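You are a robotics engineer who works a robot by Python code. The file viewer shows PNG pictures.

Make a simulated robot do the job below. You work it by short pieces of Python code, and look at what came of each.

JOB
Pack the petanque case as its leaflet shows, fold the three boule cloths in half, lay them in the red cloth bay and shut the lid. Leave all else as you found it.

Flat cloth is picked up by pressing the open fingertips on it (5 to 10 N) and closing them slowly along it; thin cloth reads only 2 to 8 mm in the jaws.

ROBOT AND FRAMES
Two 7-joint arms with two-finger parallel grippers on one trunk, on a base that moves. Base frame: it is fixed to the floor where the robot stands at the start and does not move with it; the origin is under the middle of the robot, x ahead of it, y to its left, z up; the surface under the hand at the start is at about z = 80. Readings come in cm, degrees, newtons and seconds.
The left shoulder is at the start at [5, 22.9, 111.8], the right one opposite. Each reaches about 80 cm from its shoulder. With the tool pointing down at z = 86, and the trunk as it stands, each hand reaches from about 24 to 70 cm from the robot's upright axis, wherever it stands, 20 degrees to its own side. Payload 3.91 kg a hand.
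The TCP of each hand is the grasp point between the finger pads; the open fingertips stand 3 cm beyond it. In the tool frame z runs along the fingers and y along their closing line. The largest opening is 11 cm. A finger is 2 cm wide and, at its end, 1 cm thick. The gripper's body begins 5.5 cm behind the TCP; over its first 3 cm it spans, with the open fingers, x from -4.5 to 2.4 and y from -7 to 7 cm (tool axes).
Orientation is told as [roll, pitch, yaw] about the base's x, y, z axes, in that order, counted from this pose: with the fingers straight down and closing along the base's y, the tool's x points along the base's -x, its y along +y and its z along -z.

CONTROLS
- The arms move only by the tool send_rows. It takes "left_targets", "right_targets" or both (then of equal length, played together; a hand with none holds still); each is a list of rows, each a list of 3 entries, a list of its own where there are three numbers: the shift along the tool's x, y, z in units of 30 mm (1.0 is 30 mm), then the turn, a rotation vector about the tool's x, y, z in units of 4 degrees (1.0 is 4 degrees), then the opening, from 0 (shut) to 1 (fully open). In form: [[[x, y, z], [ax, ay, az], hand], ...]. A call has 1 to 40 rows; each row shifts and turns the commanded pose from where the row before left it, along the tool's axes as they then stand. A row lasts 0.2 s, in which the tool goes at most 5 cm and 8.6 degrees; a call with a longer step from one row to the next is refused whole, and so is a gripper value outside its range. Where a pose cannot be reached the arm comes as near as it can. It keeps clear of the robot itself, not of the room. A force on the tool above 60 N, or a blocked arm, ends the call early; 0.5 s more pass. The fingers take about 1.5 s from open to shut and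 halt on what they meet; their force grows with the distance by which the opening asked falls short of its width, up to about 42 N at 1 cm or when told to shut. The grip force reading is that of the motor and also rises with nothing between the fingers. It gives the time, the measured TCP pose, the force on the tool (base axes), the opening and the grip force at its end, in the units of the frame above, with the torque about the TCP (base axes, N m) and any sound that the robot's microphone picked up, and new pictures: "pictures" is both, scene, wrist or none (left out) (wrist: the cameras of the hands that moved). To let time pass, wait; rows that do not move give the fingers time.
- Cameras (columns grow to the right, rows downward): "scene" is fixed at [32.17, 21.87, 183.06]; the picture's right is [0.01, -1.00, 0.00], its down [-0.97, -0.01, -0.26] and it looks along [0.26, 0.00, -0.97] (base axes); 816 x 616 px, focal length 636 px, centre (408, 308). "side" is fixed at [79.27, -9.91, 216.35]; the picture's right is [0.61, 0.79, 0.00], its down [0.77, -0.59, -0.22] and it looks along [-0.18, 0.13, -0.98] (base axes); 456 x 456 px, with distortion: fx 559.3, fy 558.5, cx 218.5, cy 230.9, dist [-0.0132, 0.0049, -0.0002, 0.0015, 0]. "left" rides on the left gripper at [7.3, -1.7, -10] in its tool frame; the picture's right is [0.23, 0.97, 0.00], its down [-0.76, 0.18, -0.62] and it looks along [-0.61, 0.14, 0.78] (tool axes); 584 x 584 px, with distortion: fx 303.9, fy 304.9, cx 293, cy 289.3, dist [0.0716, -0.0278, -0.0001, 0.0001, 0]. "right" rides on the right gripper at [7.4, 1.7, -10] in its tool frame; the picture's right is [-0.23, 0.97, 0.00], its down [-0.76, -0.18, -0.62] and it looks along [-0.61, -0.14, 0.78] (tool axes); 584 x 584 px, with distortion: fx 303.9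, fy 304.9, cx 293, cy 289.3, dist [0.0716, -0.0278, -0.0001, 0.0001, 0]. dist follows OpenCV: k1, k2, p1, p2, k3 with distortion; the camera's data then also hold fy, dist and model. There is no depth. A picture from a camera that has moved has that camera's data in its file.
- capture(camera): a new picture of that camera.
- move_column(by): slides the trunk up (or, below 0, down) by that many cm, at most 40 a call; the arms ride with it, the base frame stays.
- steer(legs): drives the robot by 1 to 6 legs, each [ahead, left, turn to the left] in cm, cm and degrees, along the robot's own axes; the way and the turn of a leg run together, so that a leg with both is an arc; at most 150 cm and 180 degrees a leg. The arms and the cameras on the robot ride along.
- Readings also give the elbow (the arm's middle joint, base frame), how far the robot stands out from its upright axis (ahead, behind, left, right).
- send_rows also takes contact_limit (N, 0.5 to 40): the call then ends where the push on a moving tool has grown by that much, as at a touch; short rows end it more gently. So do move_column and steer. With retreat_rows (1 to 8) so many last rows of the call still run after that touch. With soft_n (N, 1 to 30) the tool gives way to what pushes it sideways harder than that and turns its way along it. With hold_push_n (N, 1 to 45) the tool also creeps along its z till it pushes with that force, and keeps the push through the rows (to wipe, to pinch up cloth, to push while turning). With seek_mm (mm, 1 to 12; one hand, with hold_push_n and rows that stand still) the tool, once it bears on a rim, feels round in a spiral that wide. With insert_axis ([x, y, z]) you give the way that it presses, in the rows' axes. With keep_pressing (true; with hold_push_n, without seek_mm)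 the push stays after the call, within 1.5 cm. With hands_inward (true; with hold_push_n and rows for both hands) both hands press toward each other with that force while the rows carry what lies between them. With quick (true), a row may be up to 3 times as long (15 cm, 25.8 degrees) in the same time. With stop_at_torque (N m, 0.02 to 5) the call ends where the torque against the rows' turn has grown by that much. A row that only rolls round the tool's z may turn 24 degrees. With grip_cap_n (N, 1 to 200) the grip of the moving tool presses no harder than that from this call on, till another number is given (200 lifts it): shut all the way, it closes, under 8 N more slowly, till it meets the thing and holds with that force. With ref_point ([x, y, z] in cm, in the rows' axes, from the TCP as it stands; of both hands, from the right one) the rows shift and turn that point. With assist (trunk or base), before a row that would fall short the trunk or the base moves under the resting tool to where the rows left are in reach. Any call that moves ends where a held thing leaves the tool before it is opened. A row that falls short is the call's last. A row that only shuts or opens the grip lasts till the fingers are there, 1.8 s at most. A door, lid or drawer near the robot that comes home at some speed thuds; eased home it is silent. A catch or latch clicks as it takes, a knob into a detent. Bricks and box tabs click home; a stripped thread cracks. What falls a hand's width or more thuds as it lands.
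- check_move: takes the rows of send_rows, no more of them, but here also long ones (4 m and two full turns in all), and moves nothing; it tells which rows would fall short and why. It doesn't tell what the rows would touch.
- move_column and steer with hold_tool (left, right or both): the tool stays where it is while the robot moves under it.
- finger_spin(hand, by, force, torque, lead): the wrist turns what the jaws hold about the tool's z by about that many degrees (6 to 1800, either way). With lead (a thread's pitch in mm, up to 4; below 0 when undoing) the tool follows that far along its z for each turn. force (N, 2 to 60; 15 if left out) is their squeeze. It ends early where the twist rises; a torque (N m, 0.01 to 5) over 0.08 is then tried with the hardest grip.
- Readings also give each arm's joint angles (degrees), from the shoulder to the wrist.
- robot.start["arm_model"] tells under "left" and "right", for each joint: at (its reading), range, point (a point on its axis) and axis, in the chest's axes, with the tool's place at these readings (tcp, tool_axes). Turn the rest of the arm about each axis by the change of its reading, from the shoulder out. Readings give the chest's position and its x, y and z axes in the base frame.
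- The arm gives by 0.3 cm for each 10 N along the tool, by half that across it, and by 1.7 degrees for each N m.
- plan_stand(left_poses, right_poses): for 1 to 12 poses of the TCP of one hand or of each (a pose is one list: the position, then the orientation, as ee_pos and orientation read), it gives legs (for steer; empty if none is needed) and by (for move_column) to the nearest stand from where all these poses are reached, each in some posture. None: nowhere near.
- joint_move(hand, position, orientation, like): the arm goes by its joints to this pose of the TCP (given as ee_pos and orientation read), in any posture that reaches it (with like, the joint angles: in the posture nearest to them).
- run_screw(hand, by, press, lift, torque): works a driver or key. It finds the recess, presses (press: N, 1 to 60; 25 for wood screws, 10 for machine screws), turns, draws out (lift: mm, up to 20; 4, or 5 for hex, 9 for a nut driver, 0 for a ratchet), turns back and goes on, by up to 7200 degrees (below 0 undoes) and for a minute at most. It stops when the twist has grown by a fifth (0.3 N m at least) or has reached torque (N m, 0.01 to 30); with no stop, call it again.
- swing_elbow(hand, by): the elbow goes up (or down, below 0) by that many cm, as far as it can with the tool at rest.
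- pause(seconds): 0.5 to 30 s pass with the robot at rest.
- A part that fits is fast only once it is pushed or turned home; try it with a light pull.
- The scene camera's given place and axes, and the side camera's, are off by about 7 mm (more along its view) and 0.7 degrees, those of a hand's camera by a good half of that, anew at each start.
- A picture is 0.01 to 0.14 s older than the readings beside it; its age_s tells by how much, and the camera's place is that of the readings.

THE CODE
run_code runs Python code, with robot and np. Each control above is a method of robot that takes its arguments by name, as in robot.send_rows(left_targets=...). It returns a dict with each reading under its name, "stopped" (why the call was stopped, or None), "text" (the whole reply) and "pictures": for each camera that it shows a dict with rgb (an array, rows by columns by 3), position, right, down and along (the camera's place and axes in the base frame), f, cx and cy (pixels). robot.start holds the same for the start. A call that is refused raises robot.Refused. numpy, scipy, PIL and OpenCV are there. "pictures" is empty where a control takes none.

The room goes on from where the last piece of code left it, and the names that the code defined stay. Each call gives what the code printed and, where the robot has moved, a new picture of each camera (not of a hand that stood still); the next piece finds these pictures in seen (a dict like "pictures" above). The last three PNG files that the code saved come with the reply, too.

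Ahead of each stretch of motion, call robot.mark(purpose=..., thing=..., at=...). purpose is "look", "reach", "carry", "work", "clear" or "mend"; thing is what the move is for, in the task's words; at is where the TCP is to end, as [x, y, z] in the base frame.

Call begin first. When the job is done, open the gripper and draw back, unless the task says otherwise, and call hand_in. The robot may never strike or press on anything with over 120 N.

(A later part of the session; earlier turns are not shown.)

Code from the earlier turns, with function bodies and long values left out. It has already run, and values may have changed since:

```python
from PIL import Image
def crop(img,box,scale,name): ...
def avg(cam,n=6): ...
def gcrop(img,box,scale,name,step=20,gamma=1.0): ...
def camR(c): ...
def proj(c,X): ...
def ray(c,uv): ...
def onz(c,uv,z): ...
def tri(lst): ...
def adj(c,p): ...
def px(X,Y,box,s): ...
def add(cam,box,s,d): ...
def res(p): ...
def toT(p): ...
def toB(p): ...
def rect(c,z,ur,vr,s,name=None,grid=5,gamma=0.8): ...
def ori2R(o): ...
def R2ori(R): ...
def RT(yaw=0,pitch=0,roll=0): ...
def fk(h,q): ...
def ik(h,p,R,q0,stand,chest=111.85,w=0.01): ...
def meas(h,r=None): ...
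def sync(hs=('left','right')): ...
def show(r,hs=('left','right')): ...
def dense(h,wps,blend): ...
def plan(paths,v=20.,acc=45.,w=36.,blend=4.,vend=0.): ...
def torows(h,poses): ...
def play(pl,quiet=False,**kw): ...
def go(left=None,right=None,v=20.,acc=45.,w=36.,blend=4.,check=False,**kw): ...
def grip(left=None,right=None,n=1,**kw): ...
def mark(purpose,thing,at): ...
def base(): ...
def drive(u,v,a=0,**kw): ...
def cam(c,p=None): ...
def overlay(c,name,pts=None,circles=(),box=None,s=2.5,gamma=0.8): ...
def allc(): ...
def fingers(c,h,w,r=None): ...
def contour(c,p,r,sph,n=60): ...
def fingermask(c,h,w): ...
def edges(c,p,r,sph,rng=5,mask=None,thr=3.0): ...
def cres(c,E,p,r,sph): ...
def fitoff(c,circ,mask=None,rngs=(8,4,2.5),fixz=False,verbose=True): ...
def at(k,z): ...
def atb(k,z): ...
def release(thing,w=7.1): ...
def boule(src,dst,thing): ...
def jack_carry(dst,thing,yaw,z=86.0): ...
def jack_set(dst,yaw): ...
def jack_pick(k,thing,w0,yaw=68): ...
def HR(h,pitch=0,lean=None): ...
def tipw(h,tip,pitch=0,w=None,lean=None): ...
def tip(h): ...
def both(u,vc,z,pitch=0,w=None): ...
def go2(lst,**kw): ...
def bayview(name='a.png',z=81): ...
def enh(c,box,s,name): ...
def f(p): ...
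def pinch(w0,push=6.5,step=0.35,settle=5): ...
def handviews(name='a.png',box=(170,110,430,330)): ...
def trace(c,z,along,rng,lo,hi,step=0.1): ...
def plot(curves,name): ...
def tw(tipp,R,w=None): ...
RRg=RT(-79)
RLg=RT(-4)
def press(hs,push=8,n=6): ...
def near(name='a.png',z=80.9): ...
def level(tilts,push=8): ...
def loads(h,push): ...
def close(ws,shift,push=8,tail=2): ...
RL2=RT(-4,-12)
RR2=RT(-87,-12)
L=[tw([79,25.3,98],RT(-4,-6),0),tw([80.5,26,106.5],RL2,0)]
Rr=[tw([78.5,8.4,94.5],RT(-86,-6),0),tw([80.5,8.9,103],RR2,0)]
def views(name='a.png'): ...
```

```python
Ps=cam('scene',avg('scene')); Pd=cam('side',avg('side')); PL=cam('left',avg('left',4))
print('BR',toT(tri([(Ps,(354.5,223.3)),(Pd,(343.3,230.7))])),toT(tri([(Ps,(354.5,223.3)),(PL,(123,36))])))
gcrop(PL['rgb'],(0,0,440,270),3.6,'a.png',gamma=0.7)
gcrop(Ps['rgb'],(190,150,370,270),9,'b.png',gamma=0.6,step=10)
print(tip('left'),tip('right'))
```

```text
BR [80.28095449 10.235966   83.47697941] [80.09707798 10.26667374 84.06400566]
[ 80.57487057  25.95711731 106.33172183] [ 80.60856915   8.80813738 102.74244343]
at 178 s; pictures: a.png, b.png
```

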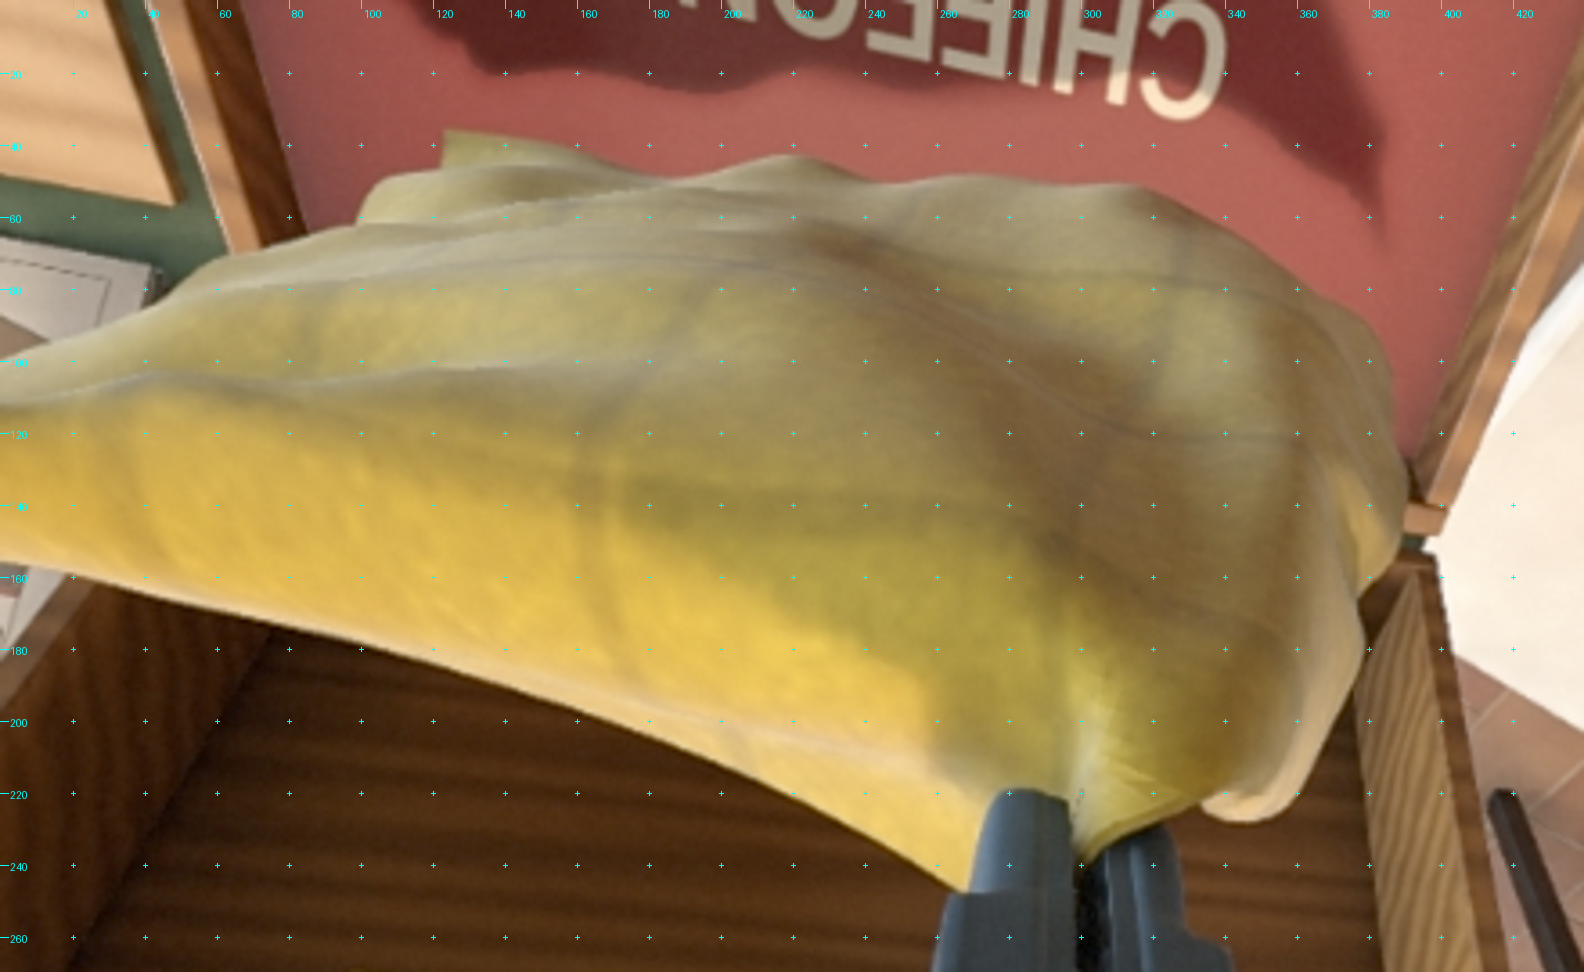

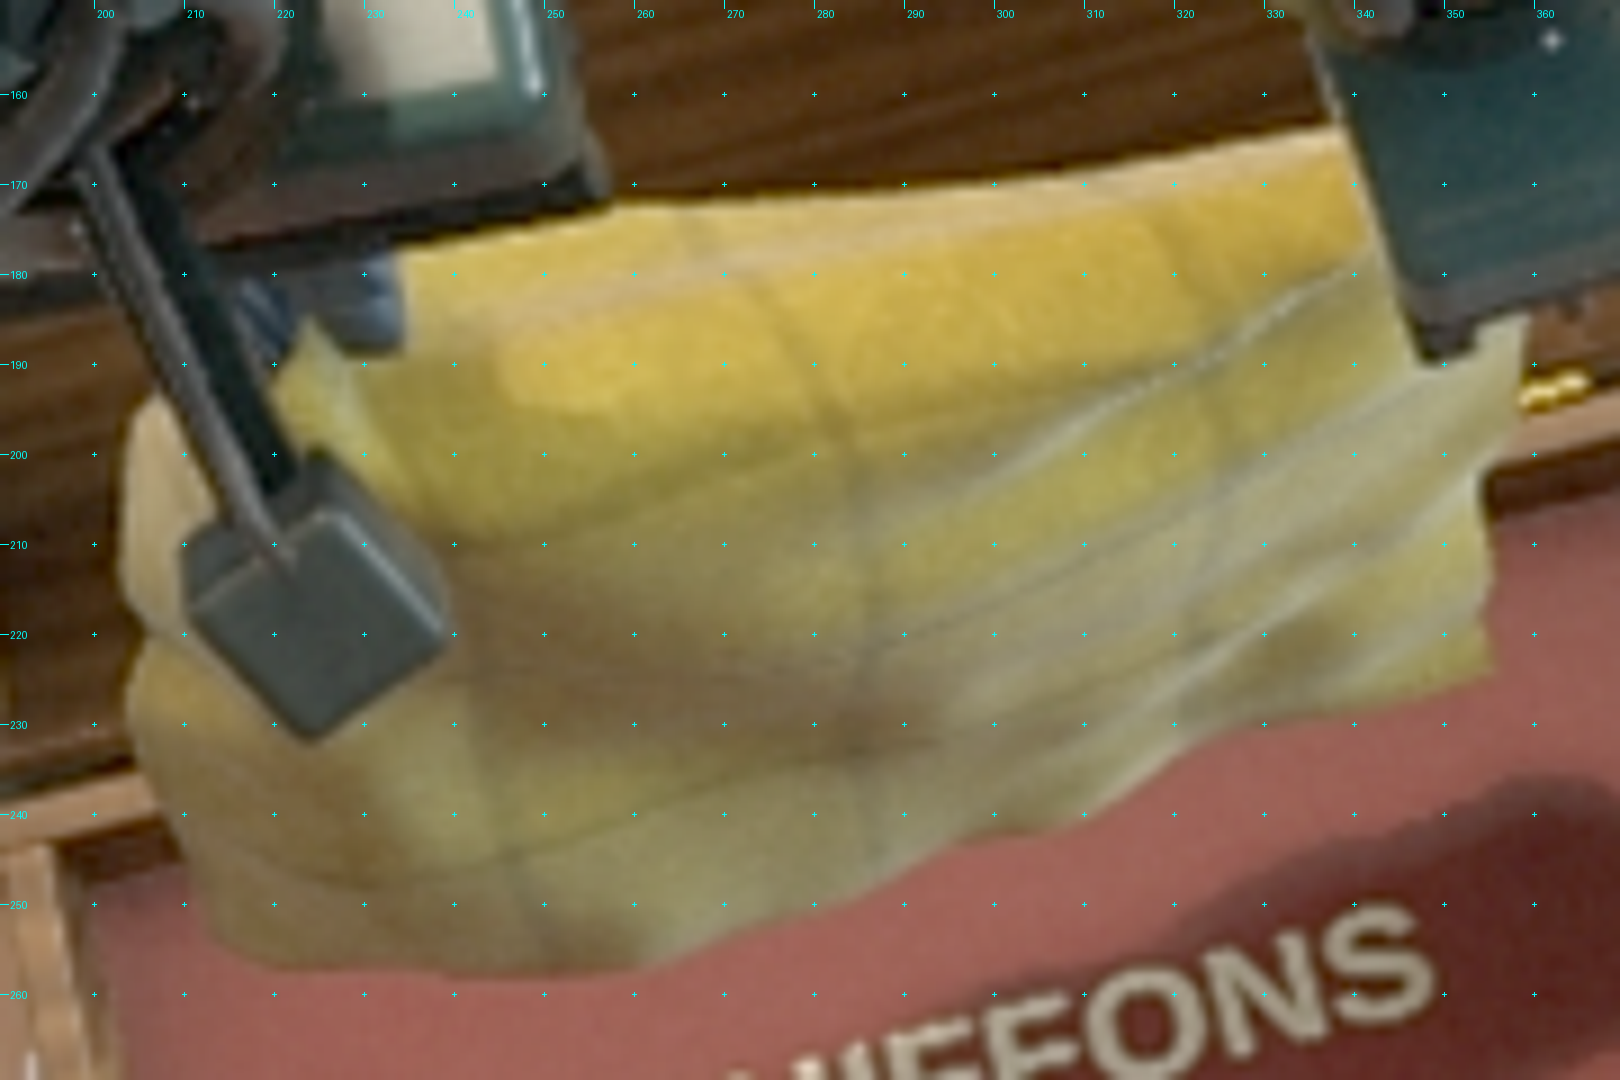

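```python
DZ=3.5
def yl(u,z,dv=0,p=-12): return tw([u,25.9+dv,z+DZ],RT(-4,p),0),tw([u,8.8+dv,z],RT(-87,p),0)
def goy(lst,**kw):
    W=[yl(*x) for x in lst]; return go(left=[w[0] for w in W],right=[w[1] for w in W],**kw)
path=[(84.5,102.3,-0.8),(84.3,100.3,-1),(80,96.6,-1),(75,92,-1),(71.5,88.8,-1)]
mark('mend','yellow cloth',yl(*path[-1])[0][0])
goy(path,check=True)
r=goy(path,v=6,acc=12,blend=1.5)
bayview(); views('b.png')
```

```text
8 rows: every row is in reach
t 182.9 stopped None base [22.13, 15.25, 16.4] chest 111.66
  left T [70.91 24.87 95.13] ori [  0.9 -11.6  -4.1] dcmd [ 0.03 -0.03 -0.1 ] F [0.6 0.3 0. ] w 0.27 g 42.2 q [85.0, 44.4, -80.1, 112.4, -101.6, 92.8, -117.4]
  right T [70.97  7.62 91.56] ori [ 11.6  -0.6 -86.9] dcmd [ 0.09 -0.18 -0.17] F [0.5 0.5 0.1] w 0.84 g 32.9 q [92.3, 17.0, -95.2, 98.4, -100.1, 83.5, -10.7]
  | left joints allow a turn about the tool's z of: [50.0, -290.0]
  | right joints allow a turn about the tool's z of: [190.0, -160.0]
at 183 s; pictures: scene, right, left, side, a.png, b.png
```

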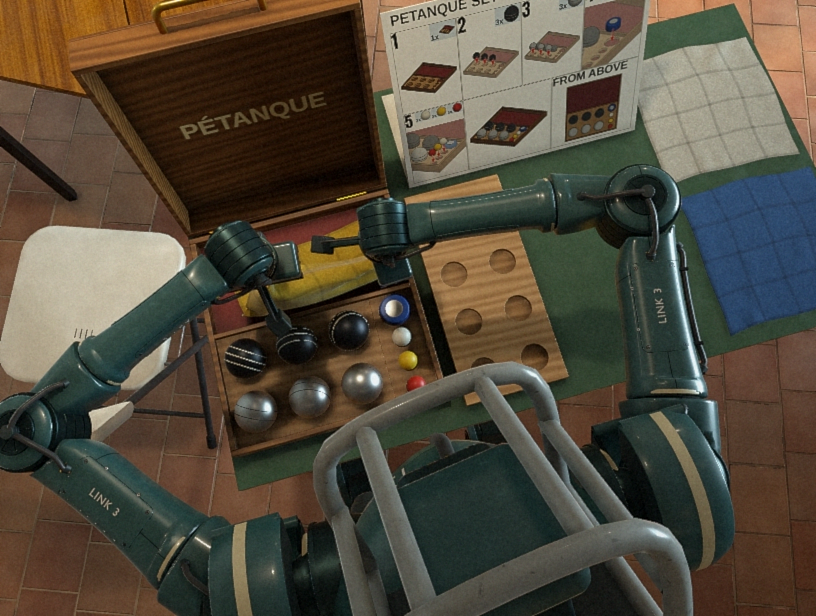

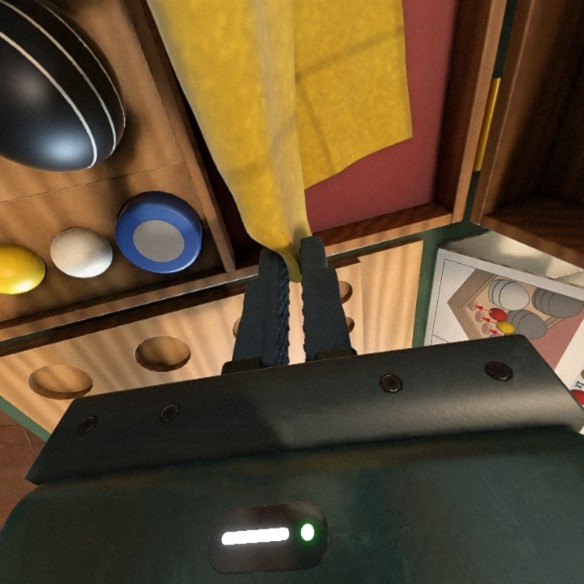

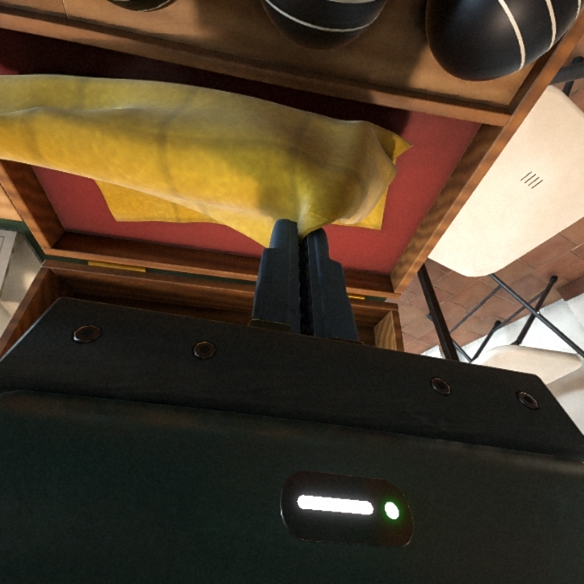

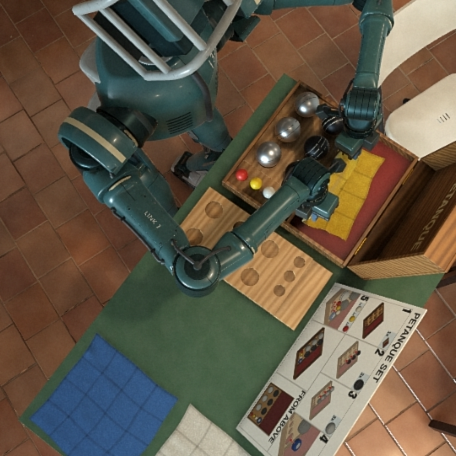

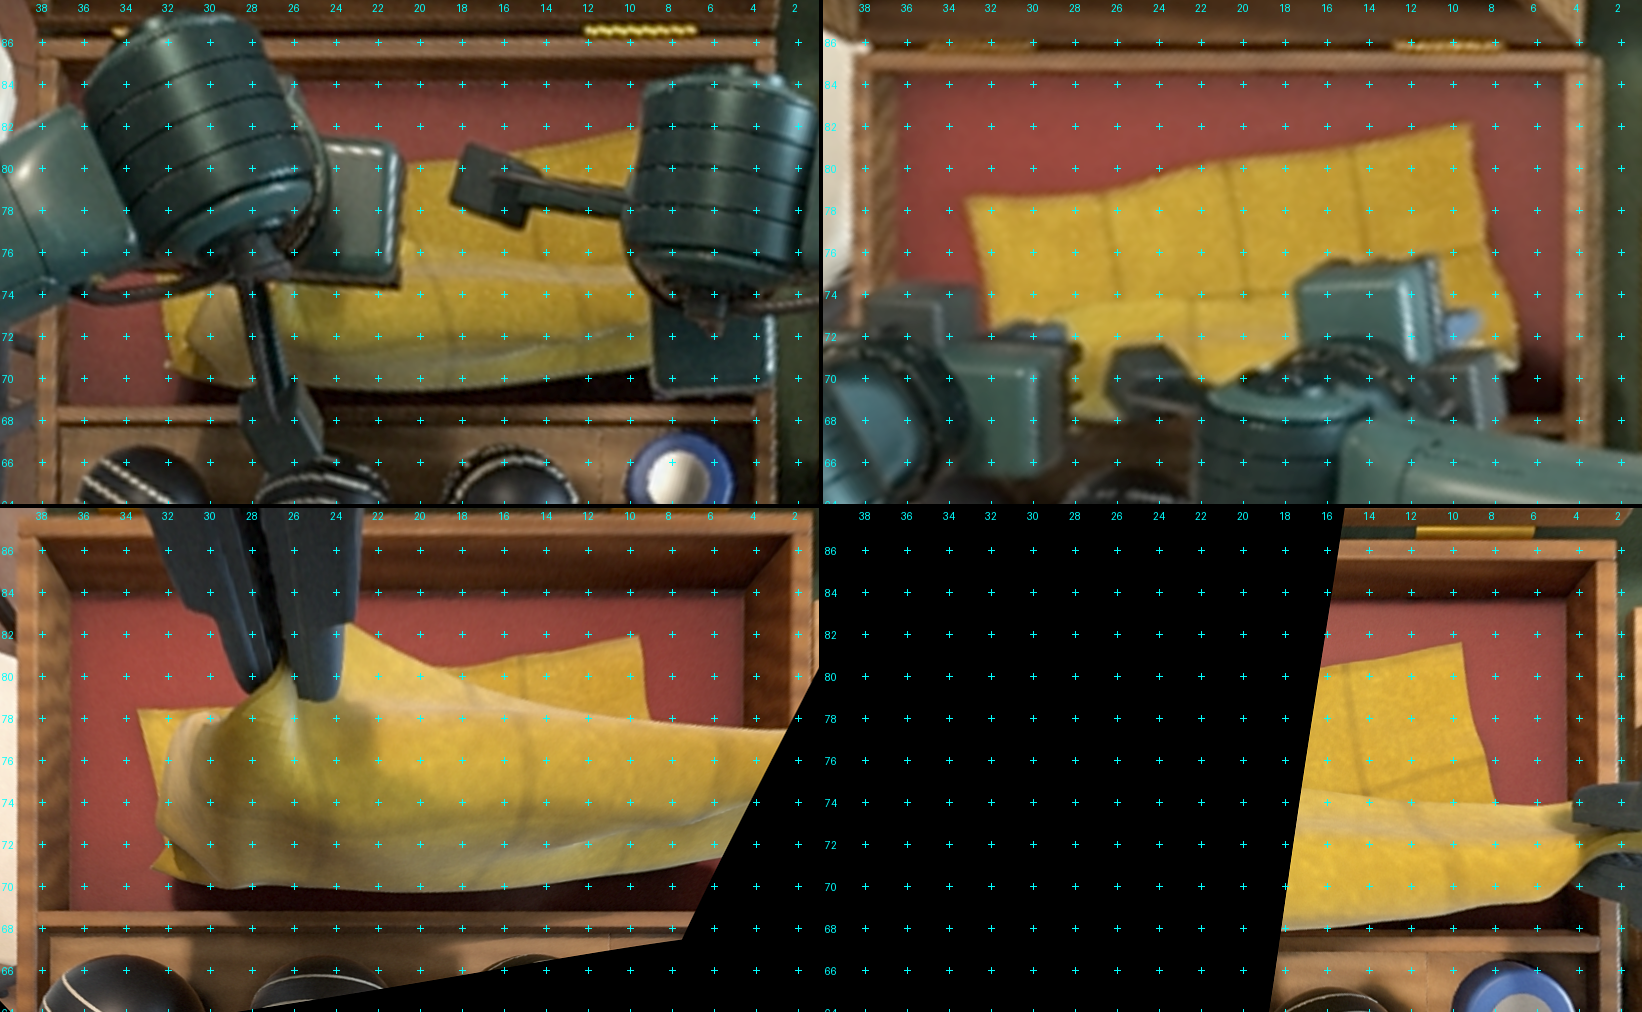

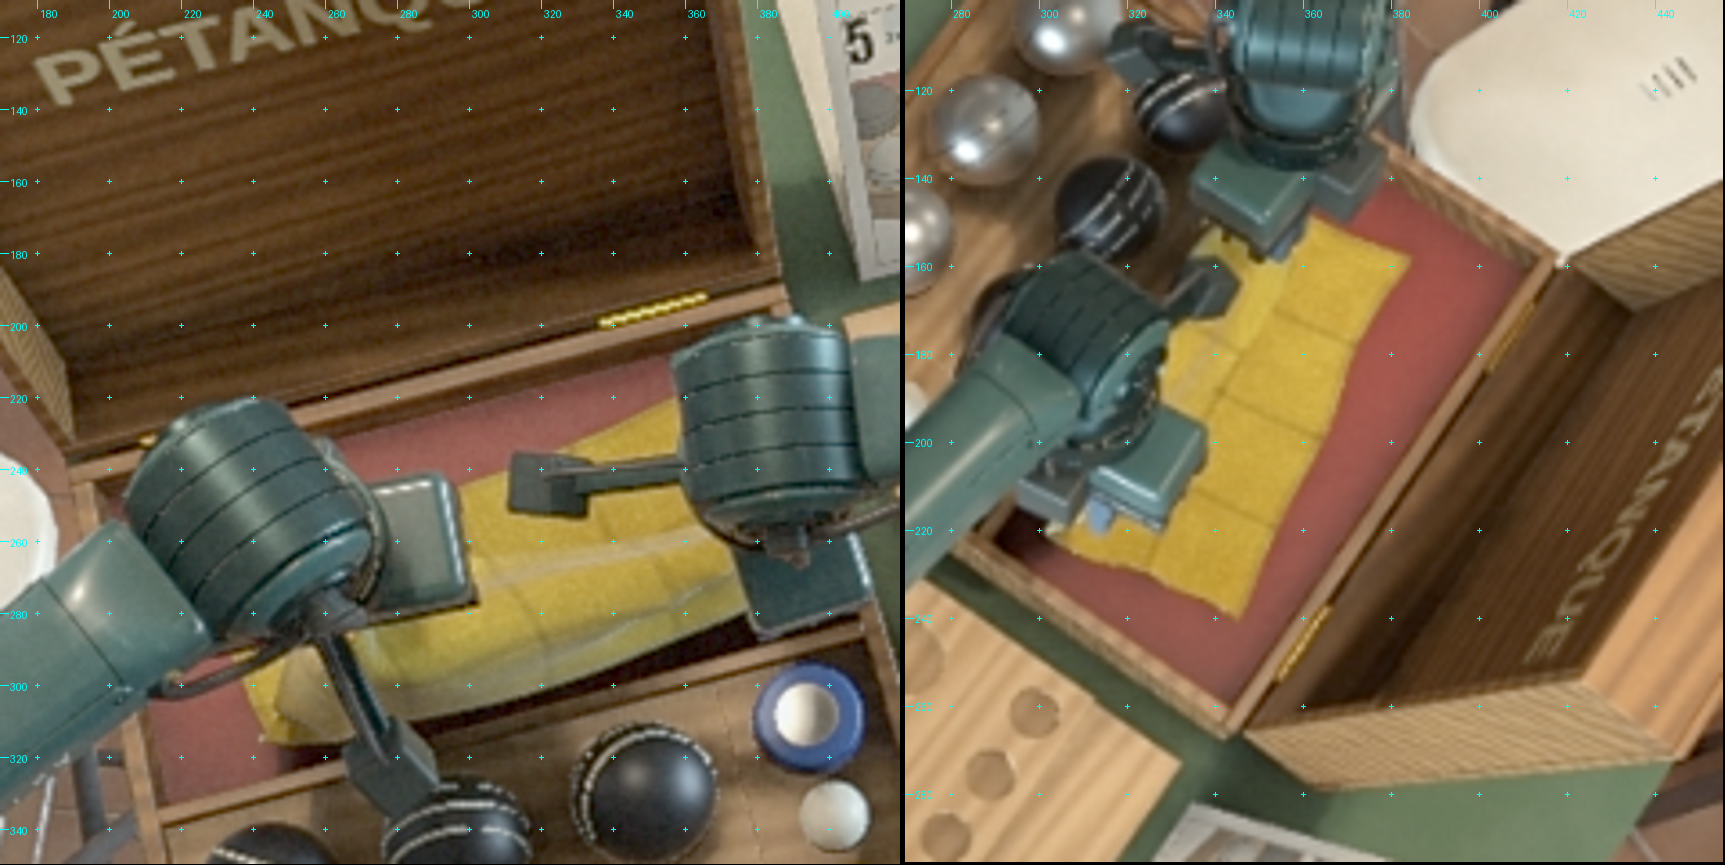

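```python
def yl(u,z,dv=0,dz=0.8,p=-12): return tw([u,26.25+dv,z+dz],RT(-4,p),0),tw([u,8.8+dv,z],RT(-87,p),0)
path=[(76,96,-0.3,2.0),(82,102.5,0.8,0.8),(84.8,101.6,0.8,0.8)]
mark('mend','yellow cloth',yl(*path[-1])[0][0])
r=goy(path,v=9,acc=15,blend=2.5)
Ps=cam('scene',avg('scene')); Pd=cam('side',avg('side')); PL=cam('left',avg('left',4))
gcrop(PL['rgb'],(0,0,440,270),3.6,'a.png',gamma=0.7)
views('b.png')
```

```text
t 186.2 stopped None base [22.13, 15.25, 16.4] chest 111.66
  left T [ 84.19  27.   105.14] ori [  1.  -11.6  -4.1] dcmd [ 0.01 -0.05 -0.19] F [0.2 0.2 0. ] w 0.27 g 41.9 q [96.0, 29.9, -76.9, 72.3, -98.0, 98.4, -142.9]
  right T [ 84.33   9.41 104.24] ori [ 11.6  -0.5 -86.8] dcmd [ 0.15 -0.19 -0.29] F [0.2 0.2 0. ] w 0.84 g 33.0 q [101.7, 0.6, -88.1, 51.9, -91.1, 91.5, -41.8]
  | left joints allow a turn about the tool's z of: [30.0, -320.0]
  | right joints allow a turn about the tool's z of: [210.0, -130.0]
at 187 s; pictures: scene, right, left, side, a.png, b.png
```

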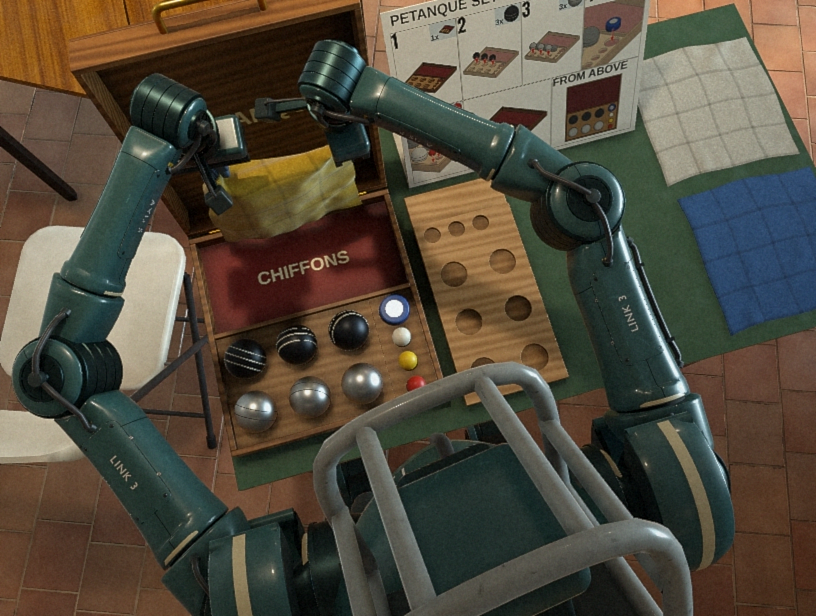

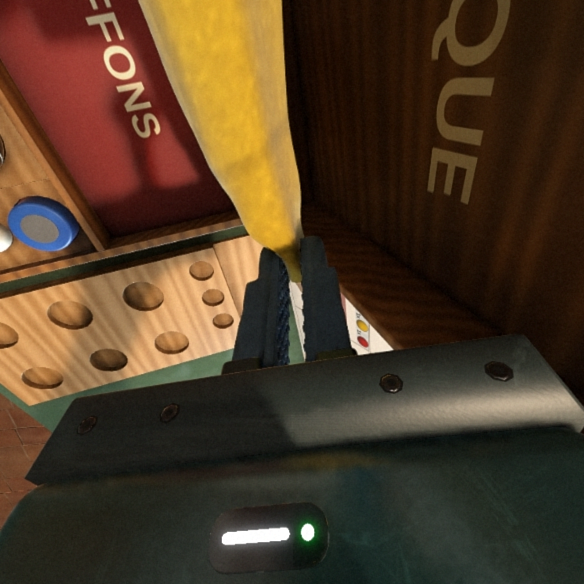

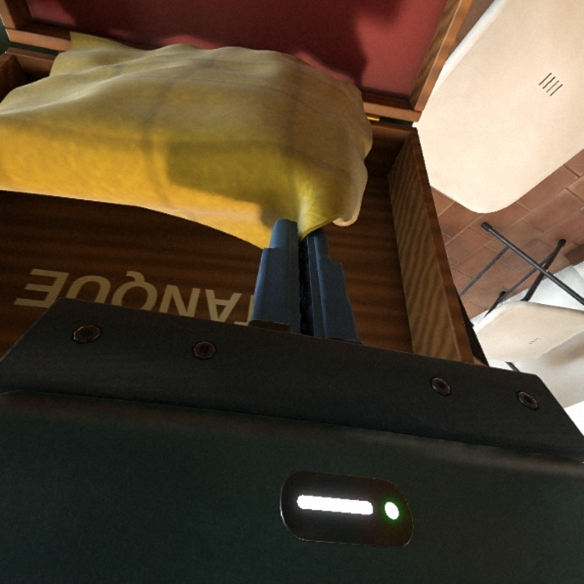

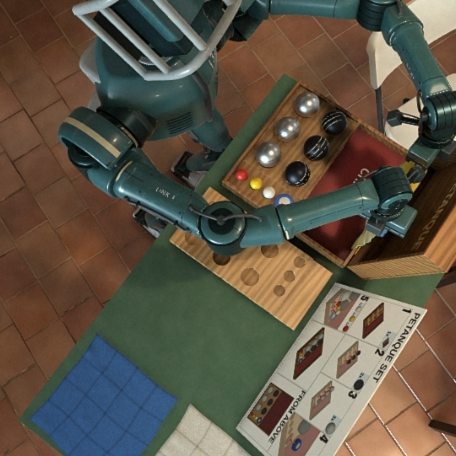

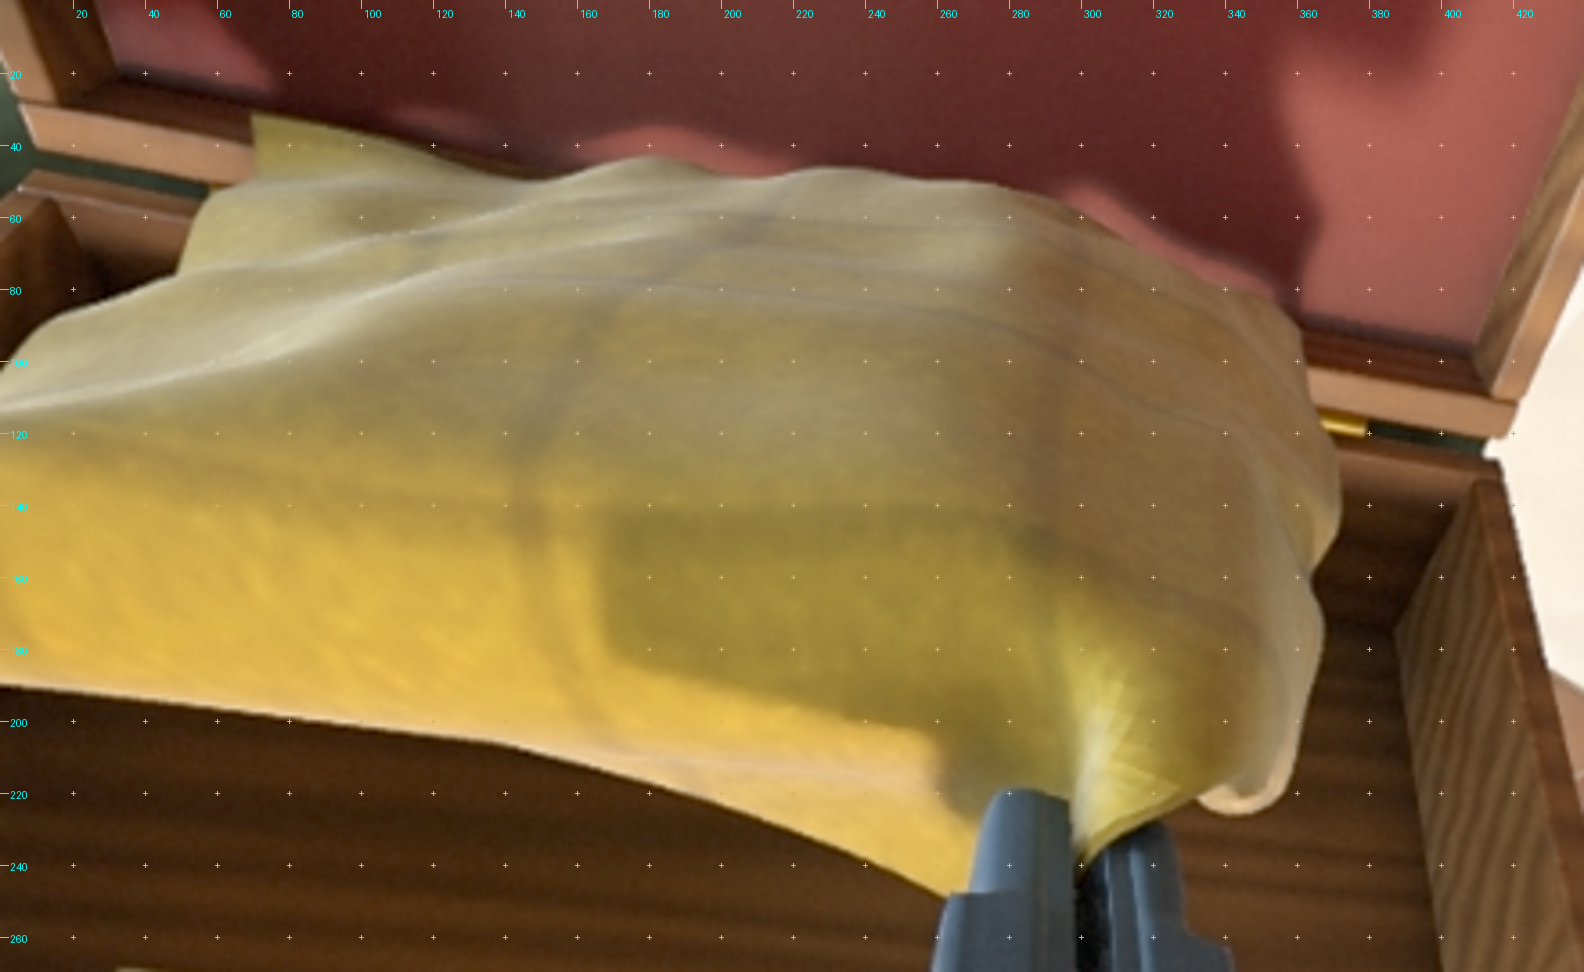

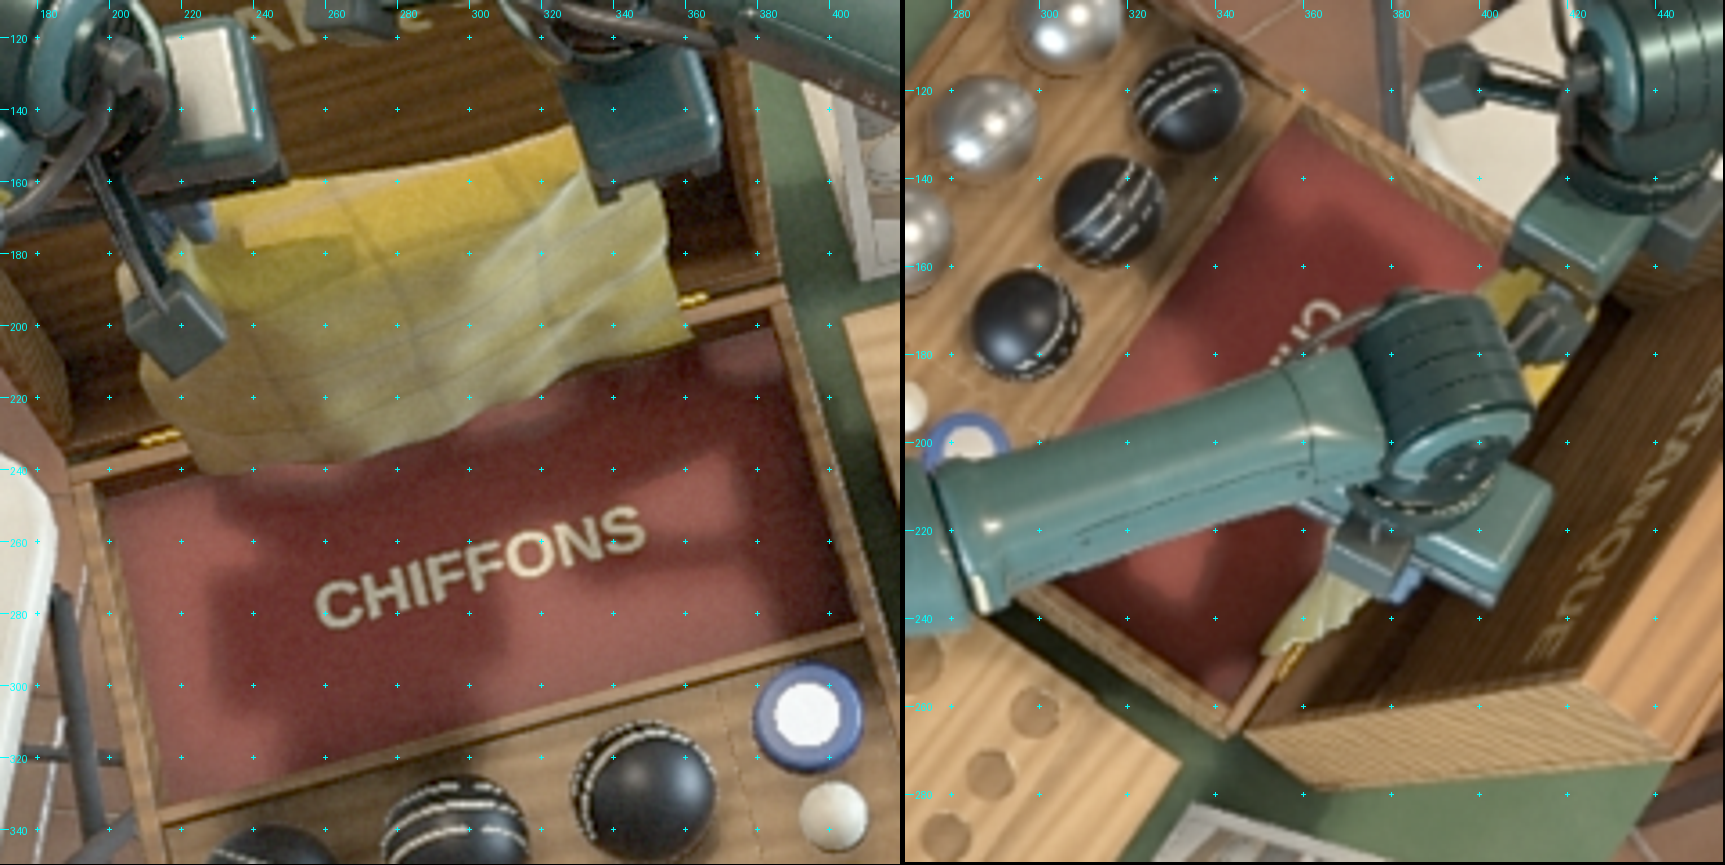

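```python
path=[(84.2,100.2,1.0),(80,96.2,1.0),(75,91.4,1.0),(71.5,88.1,1.0)]
mark('mend','yellow cloth',yl(*path[-1])[0][0])
r=goy(path,v=6,acc=12,blend=1.5)
bayview()
```

```text
t 190.8 stopped None base [22.13, 15.25, 16.4] chest 111.83
  left T [70.85 27.19 91.73] ori [  0.8 -11.7  -4.1] dcmd [-0.03 -0.06 -0.1 ] F [0.1 0.5 0.1] w 0.27 g 42.0 q [81.3, 48.6, -82.3, 113.3, -105.3, 88.2, -120.0]
  right T [70.94  9.6  90.92] ori [ 11.6  -0.6 -86.9] dcmd [ 0.06 -0.2  -0.11] F [0.2 0.4 0.2] w 0.84 g 33.2 q [92.1, 13.3, -96.5, 95.6, -100.2, 82.4, -9.6]
  | left joints allow a turn about the tool's z of: [50.0, -300.0]
  | right joints allow a turn about the tool's z of: [200.0, -160.0]
at 191 s; pictures: scene, right, left, side, a.png
```

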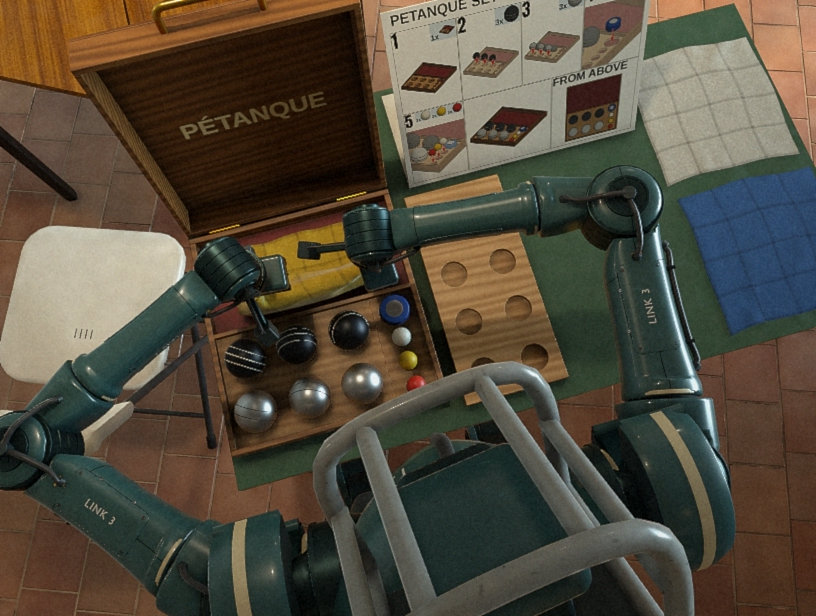

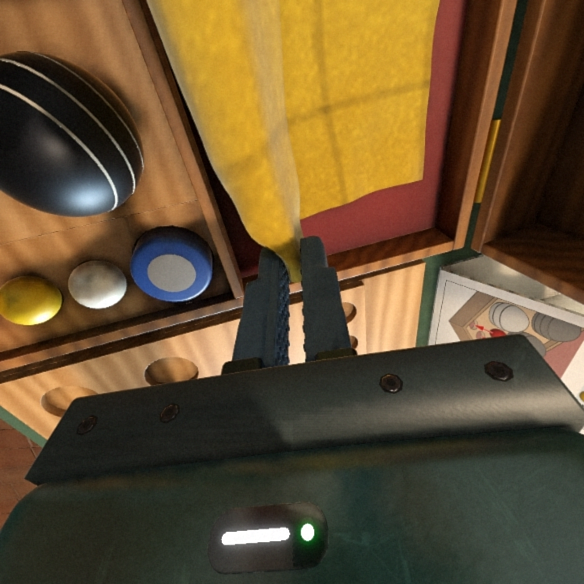

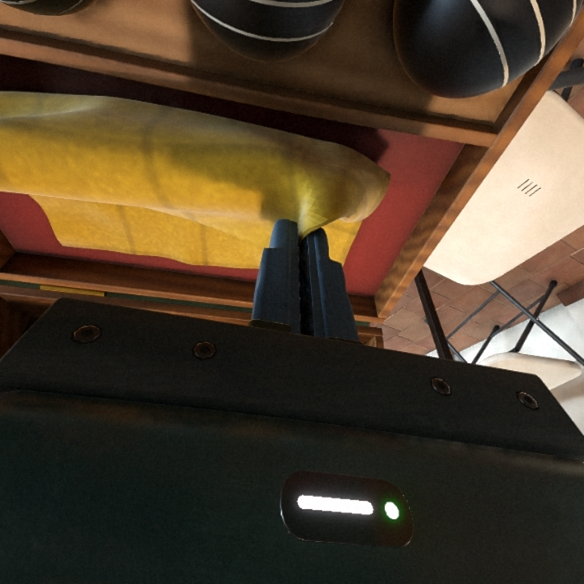

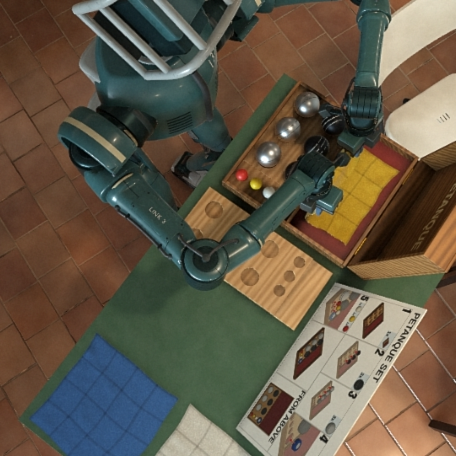

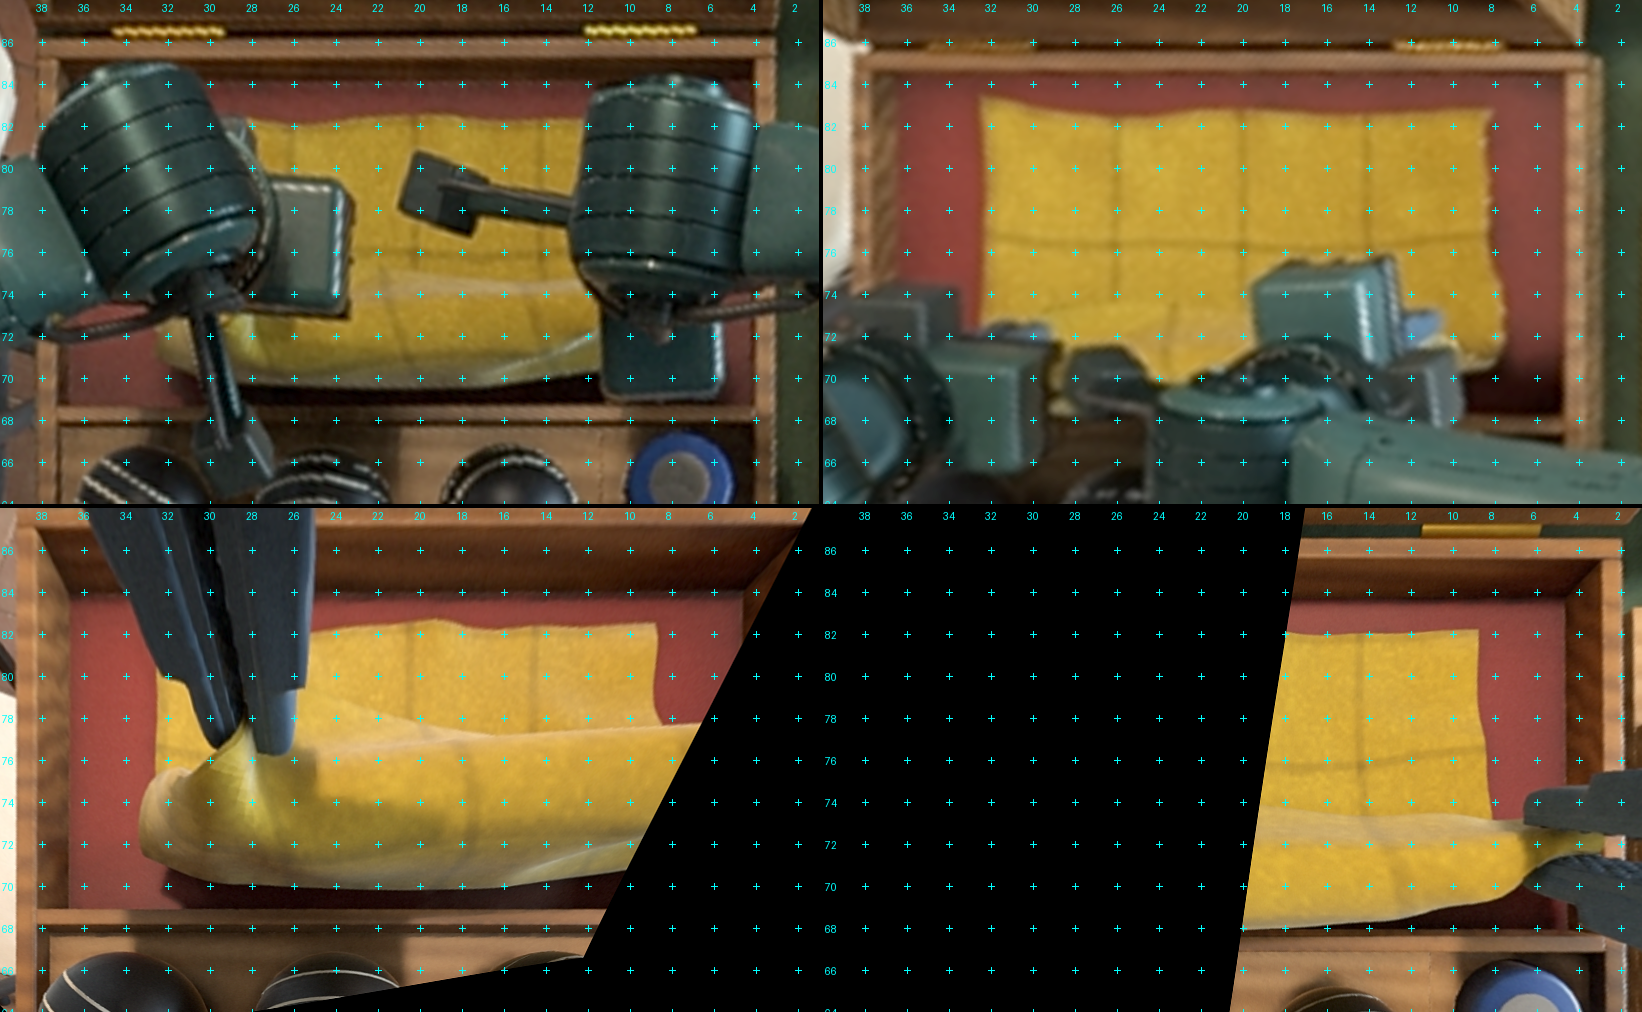

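```python
L=[tw([75,26.9,87.6],RT(-4,-8),0),tw([79,26.2,85],RT(-4,-3),0),tw([81.2,25.7,81.9],RT(-4,0),0)]
Rr=[tw([73.2,9.7,86.8],RT(-86,-8),0),tw([75.2,9.3,84.6],RT(-84,-3),0),tw([76.6,9.0,81.9],RT(-82,0),0)]
mark('mend','yellow cloth',L[-1][0])
r=go(left=L,right=Rr,v=6,acc=12,blend=2)
bayview()
```

```text
t 193.7 stopped None base [22.13, 15.25, 16.4] chest 111.84
  left T [81.22 25.68 84.72] ori [ 0.2  0.2 -4.1] dcmd [ 0.02 -0.02 -0.18] F [0.  0.1 0.3] w 0.27 g 42.2 q [77.8, 28.6, -84.5, 71.5, -100.1, 86.5, -141.4]
  right T [76.53  8.79 84.72] ori [ -0.3   0.  -82. ] dcmd [-0.07 -0.21 -0.18] F [-0.2  0.4  0.7] w 0.86 g 33.2 q [84.2, 7.5, -96.6, 69.5, -92.6, 81.3, -35.4]
  | left joints allow a turn about the tool's z of: [30.0, -320.0]
  | right joints allow a turn about the tool's z of: [210.0, -130.0]
at 194 s; pictures: scene, right, left, side, a.png
```

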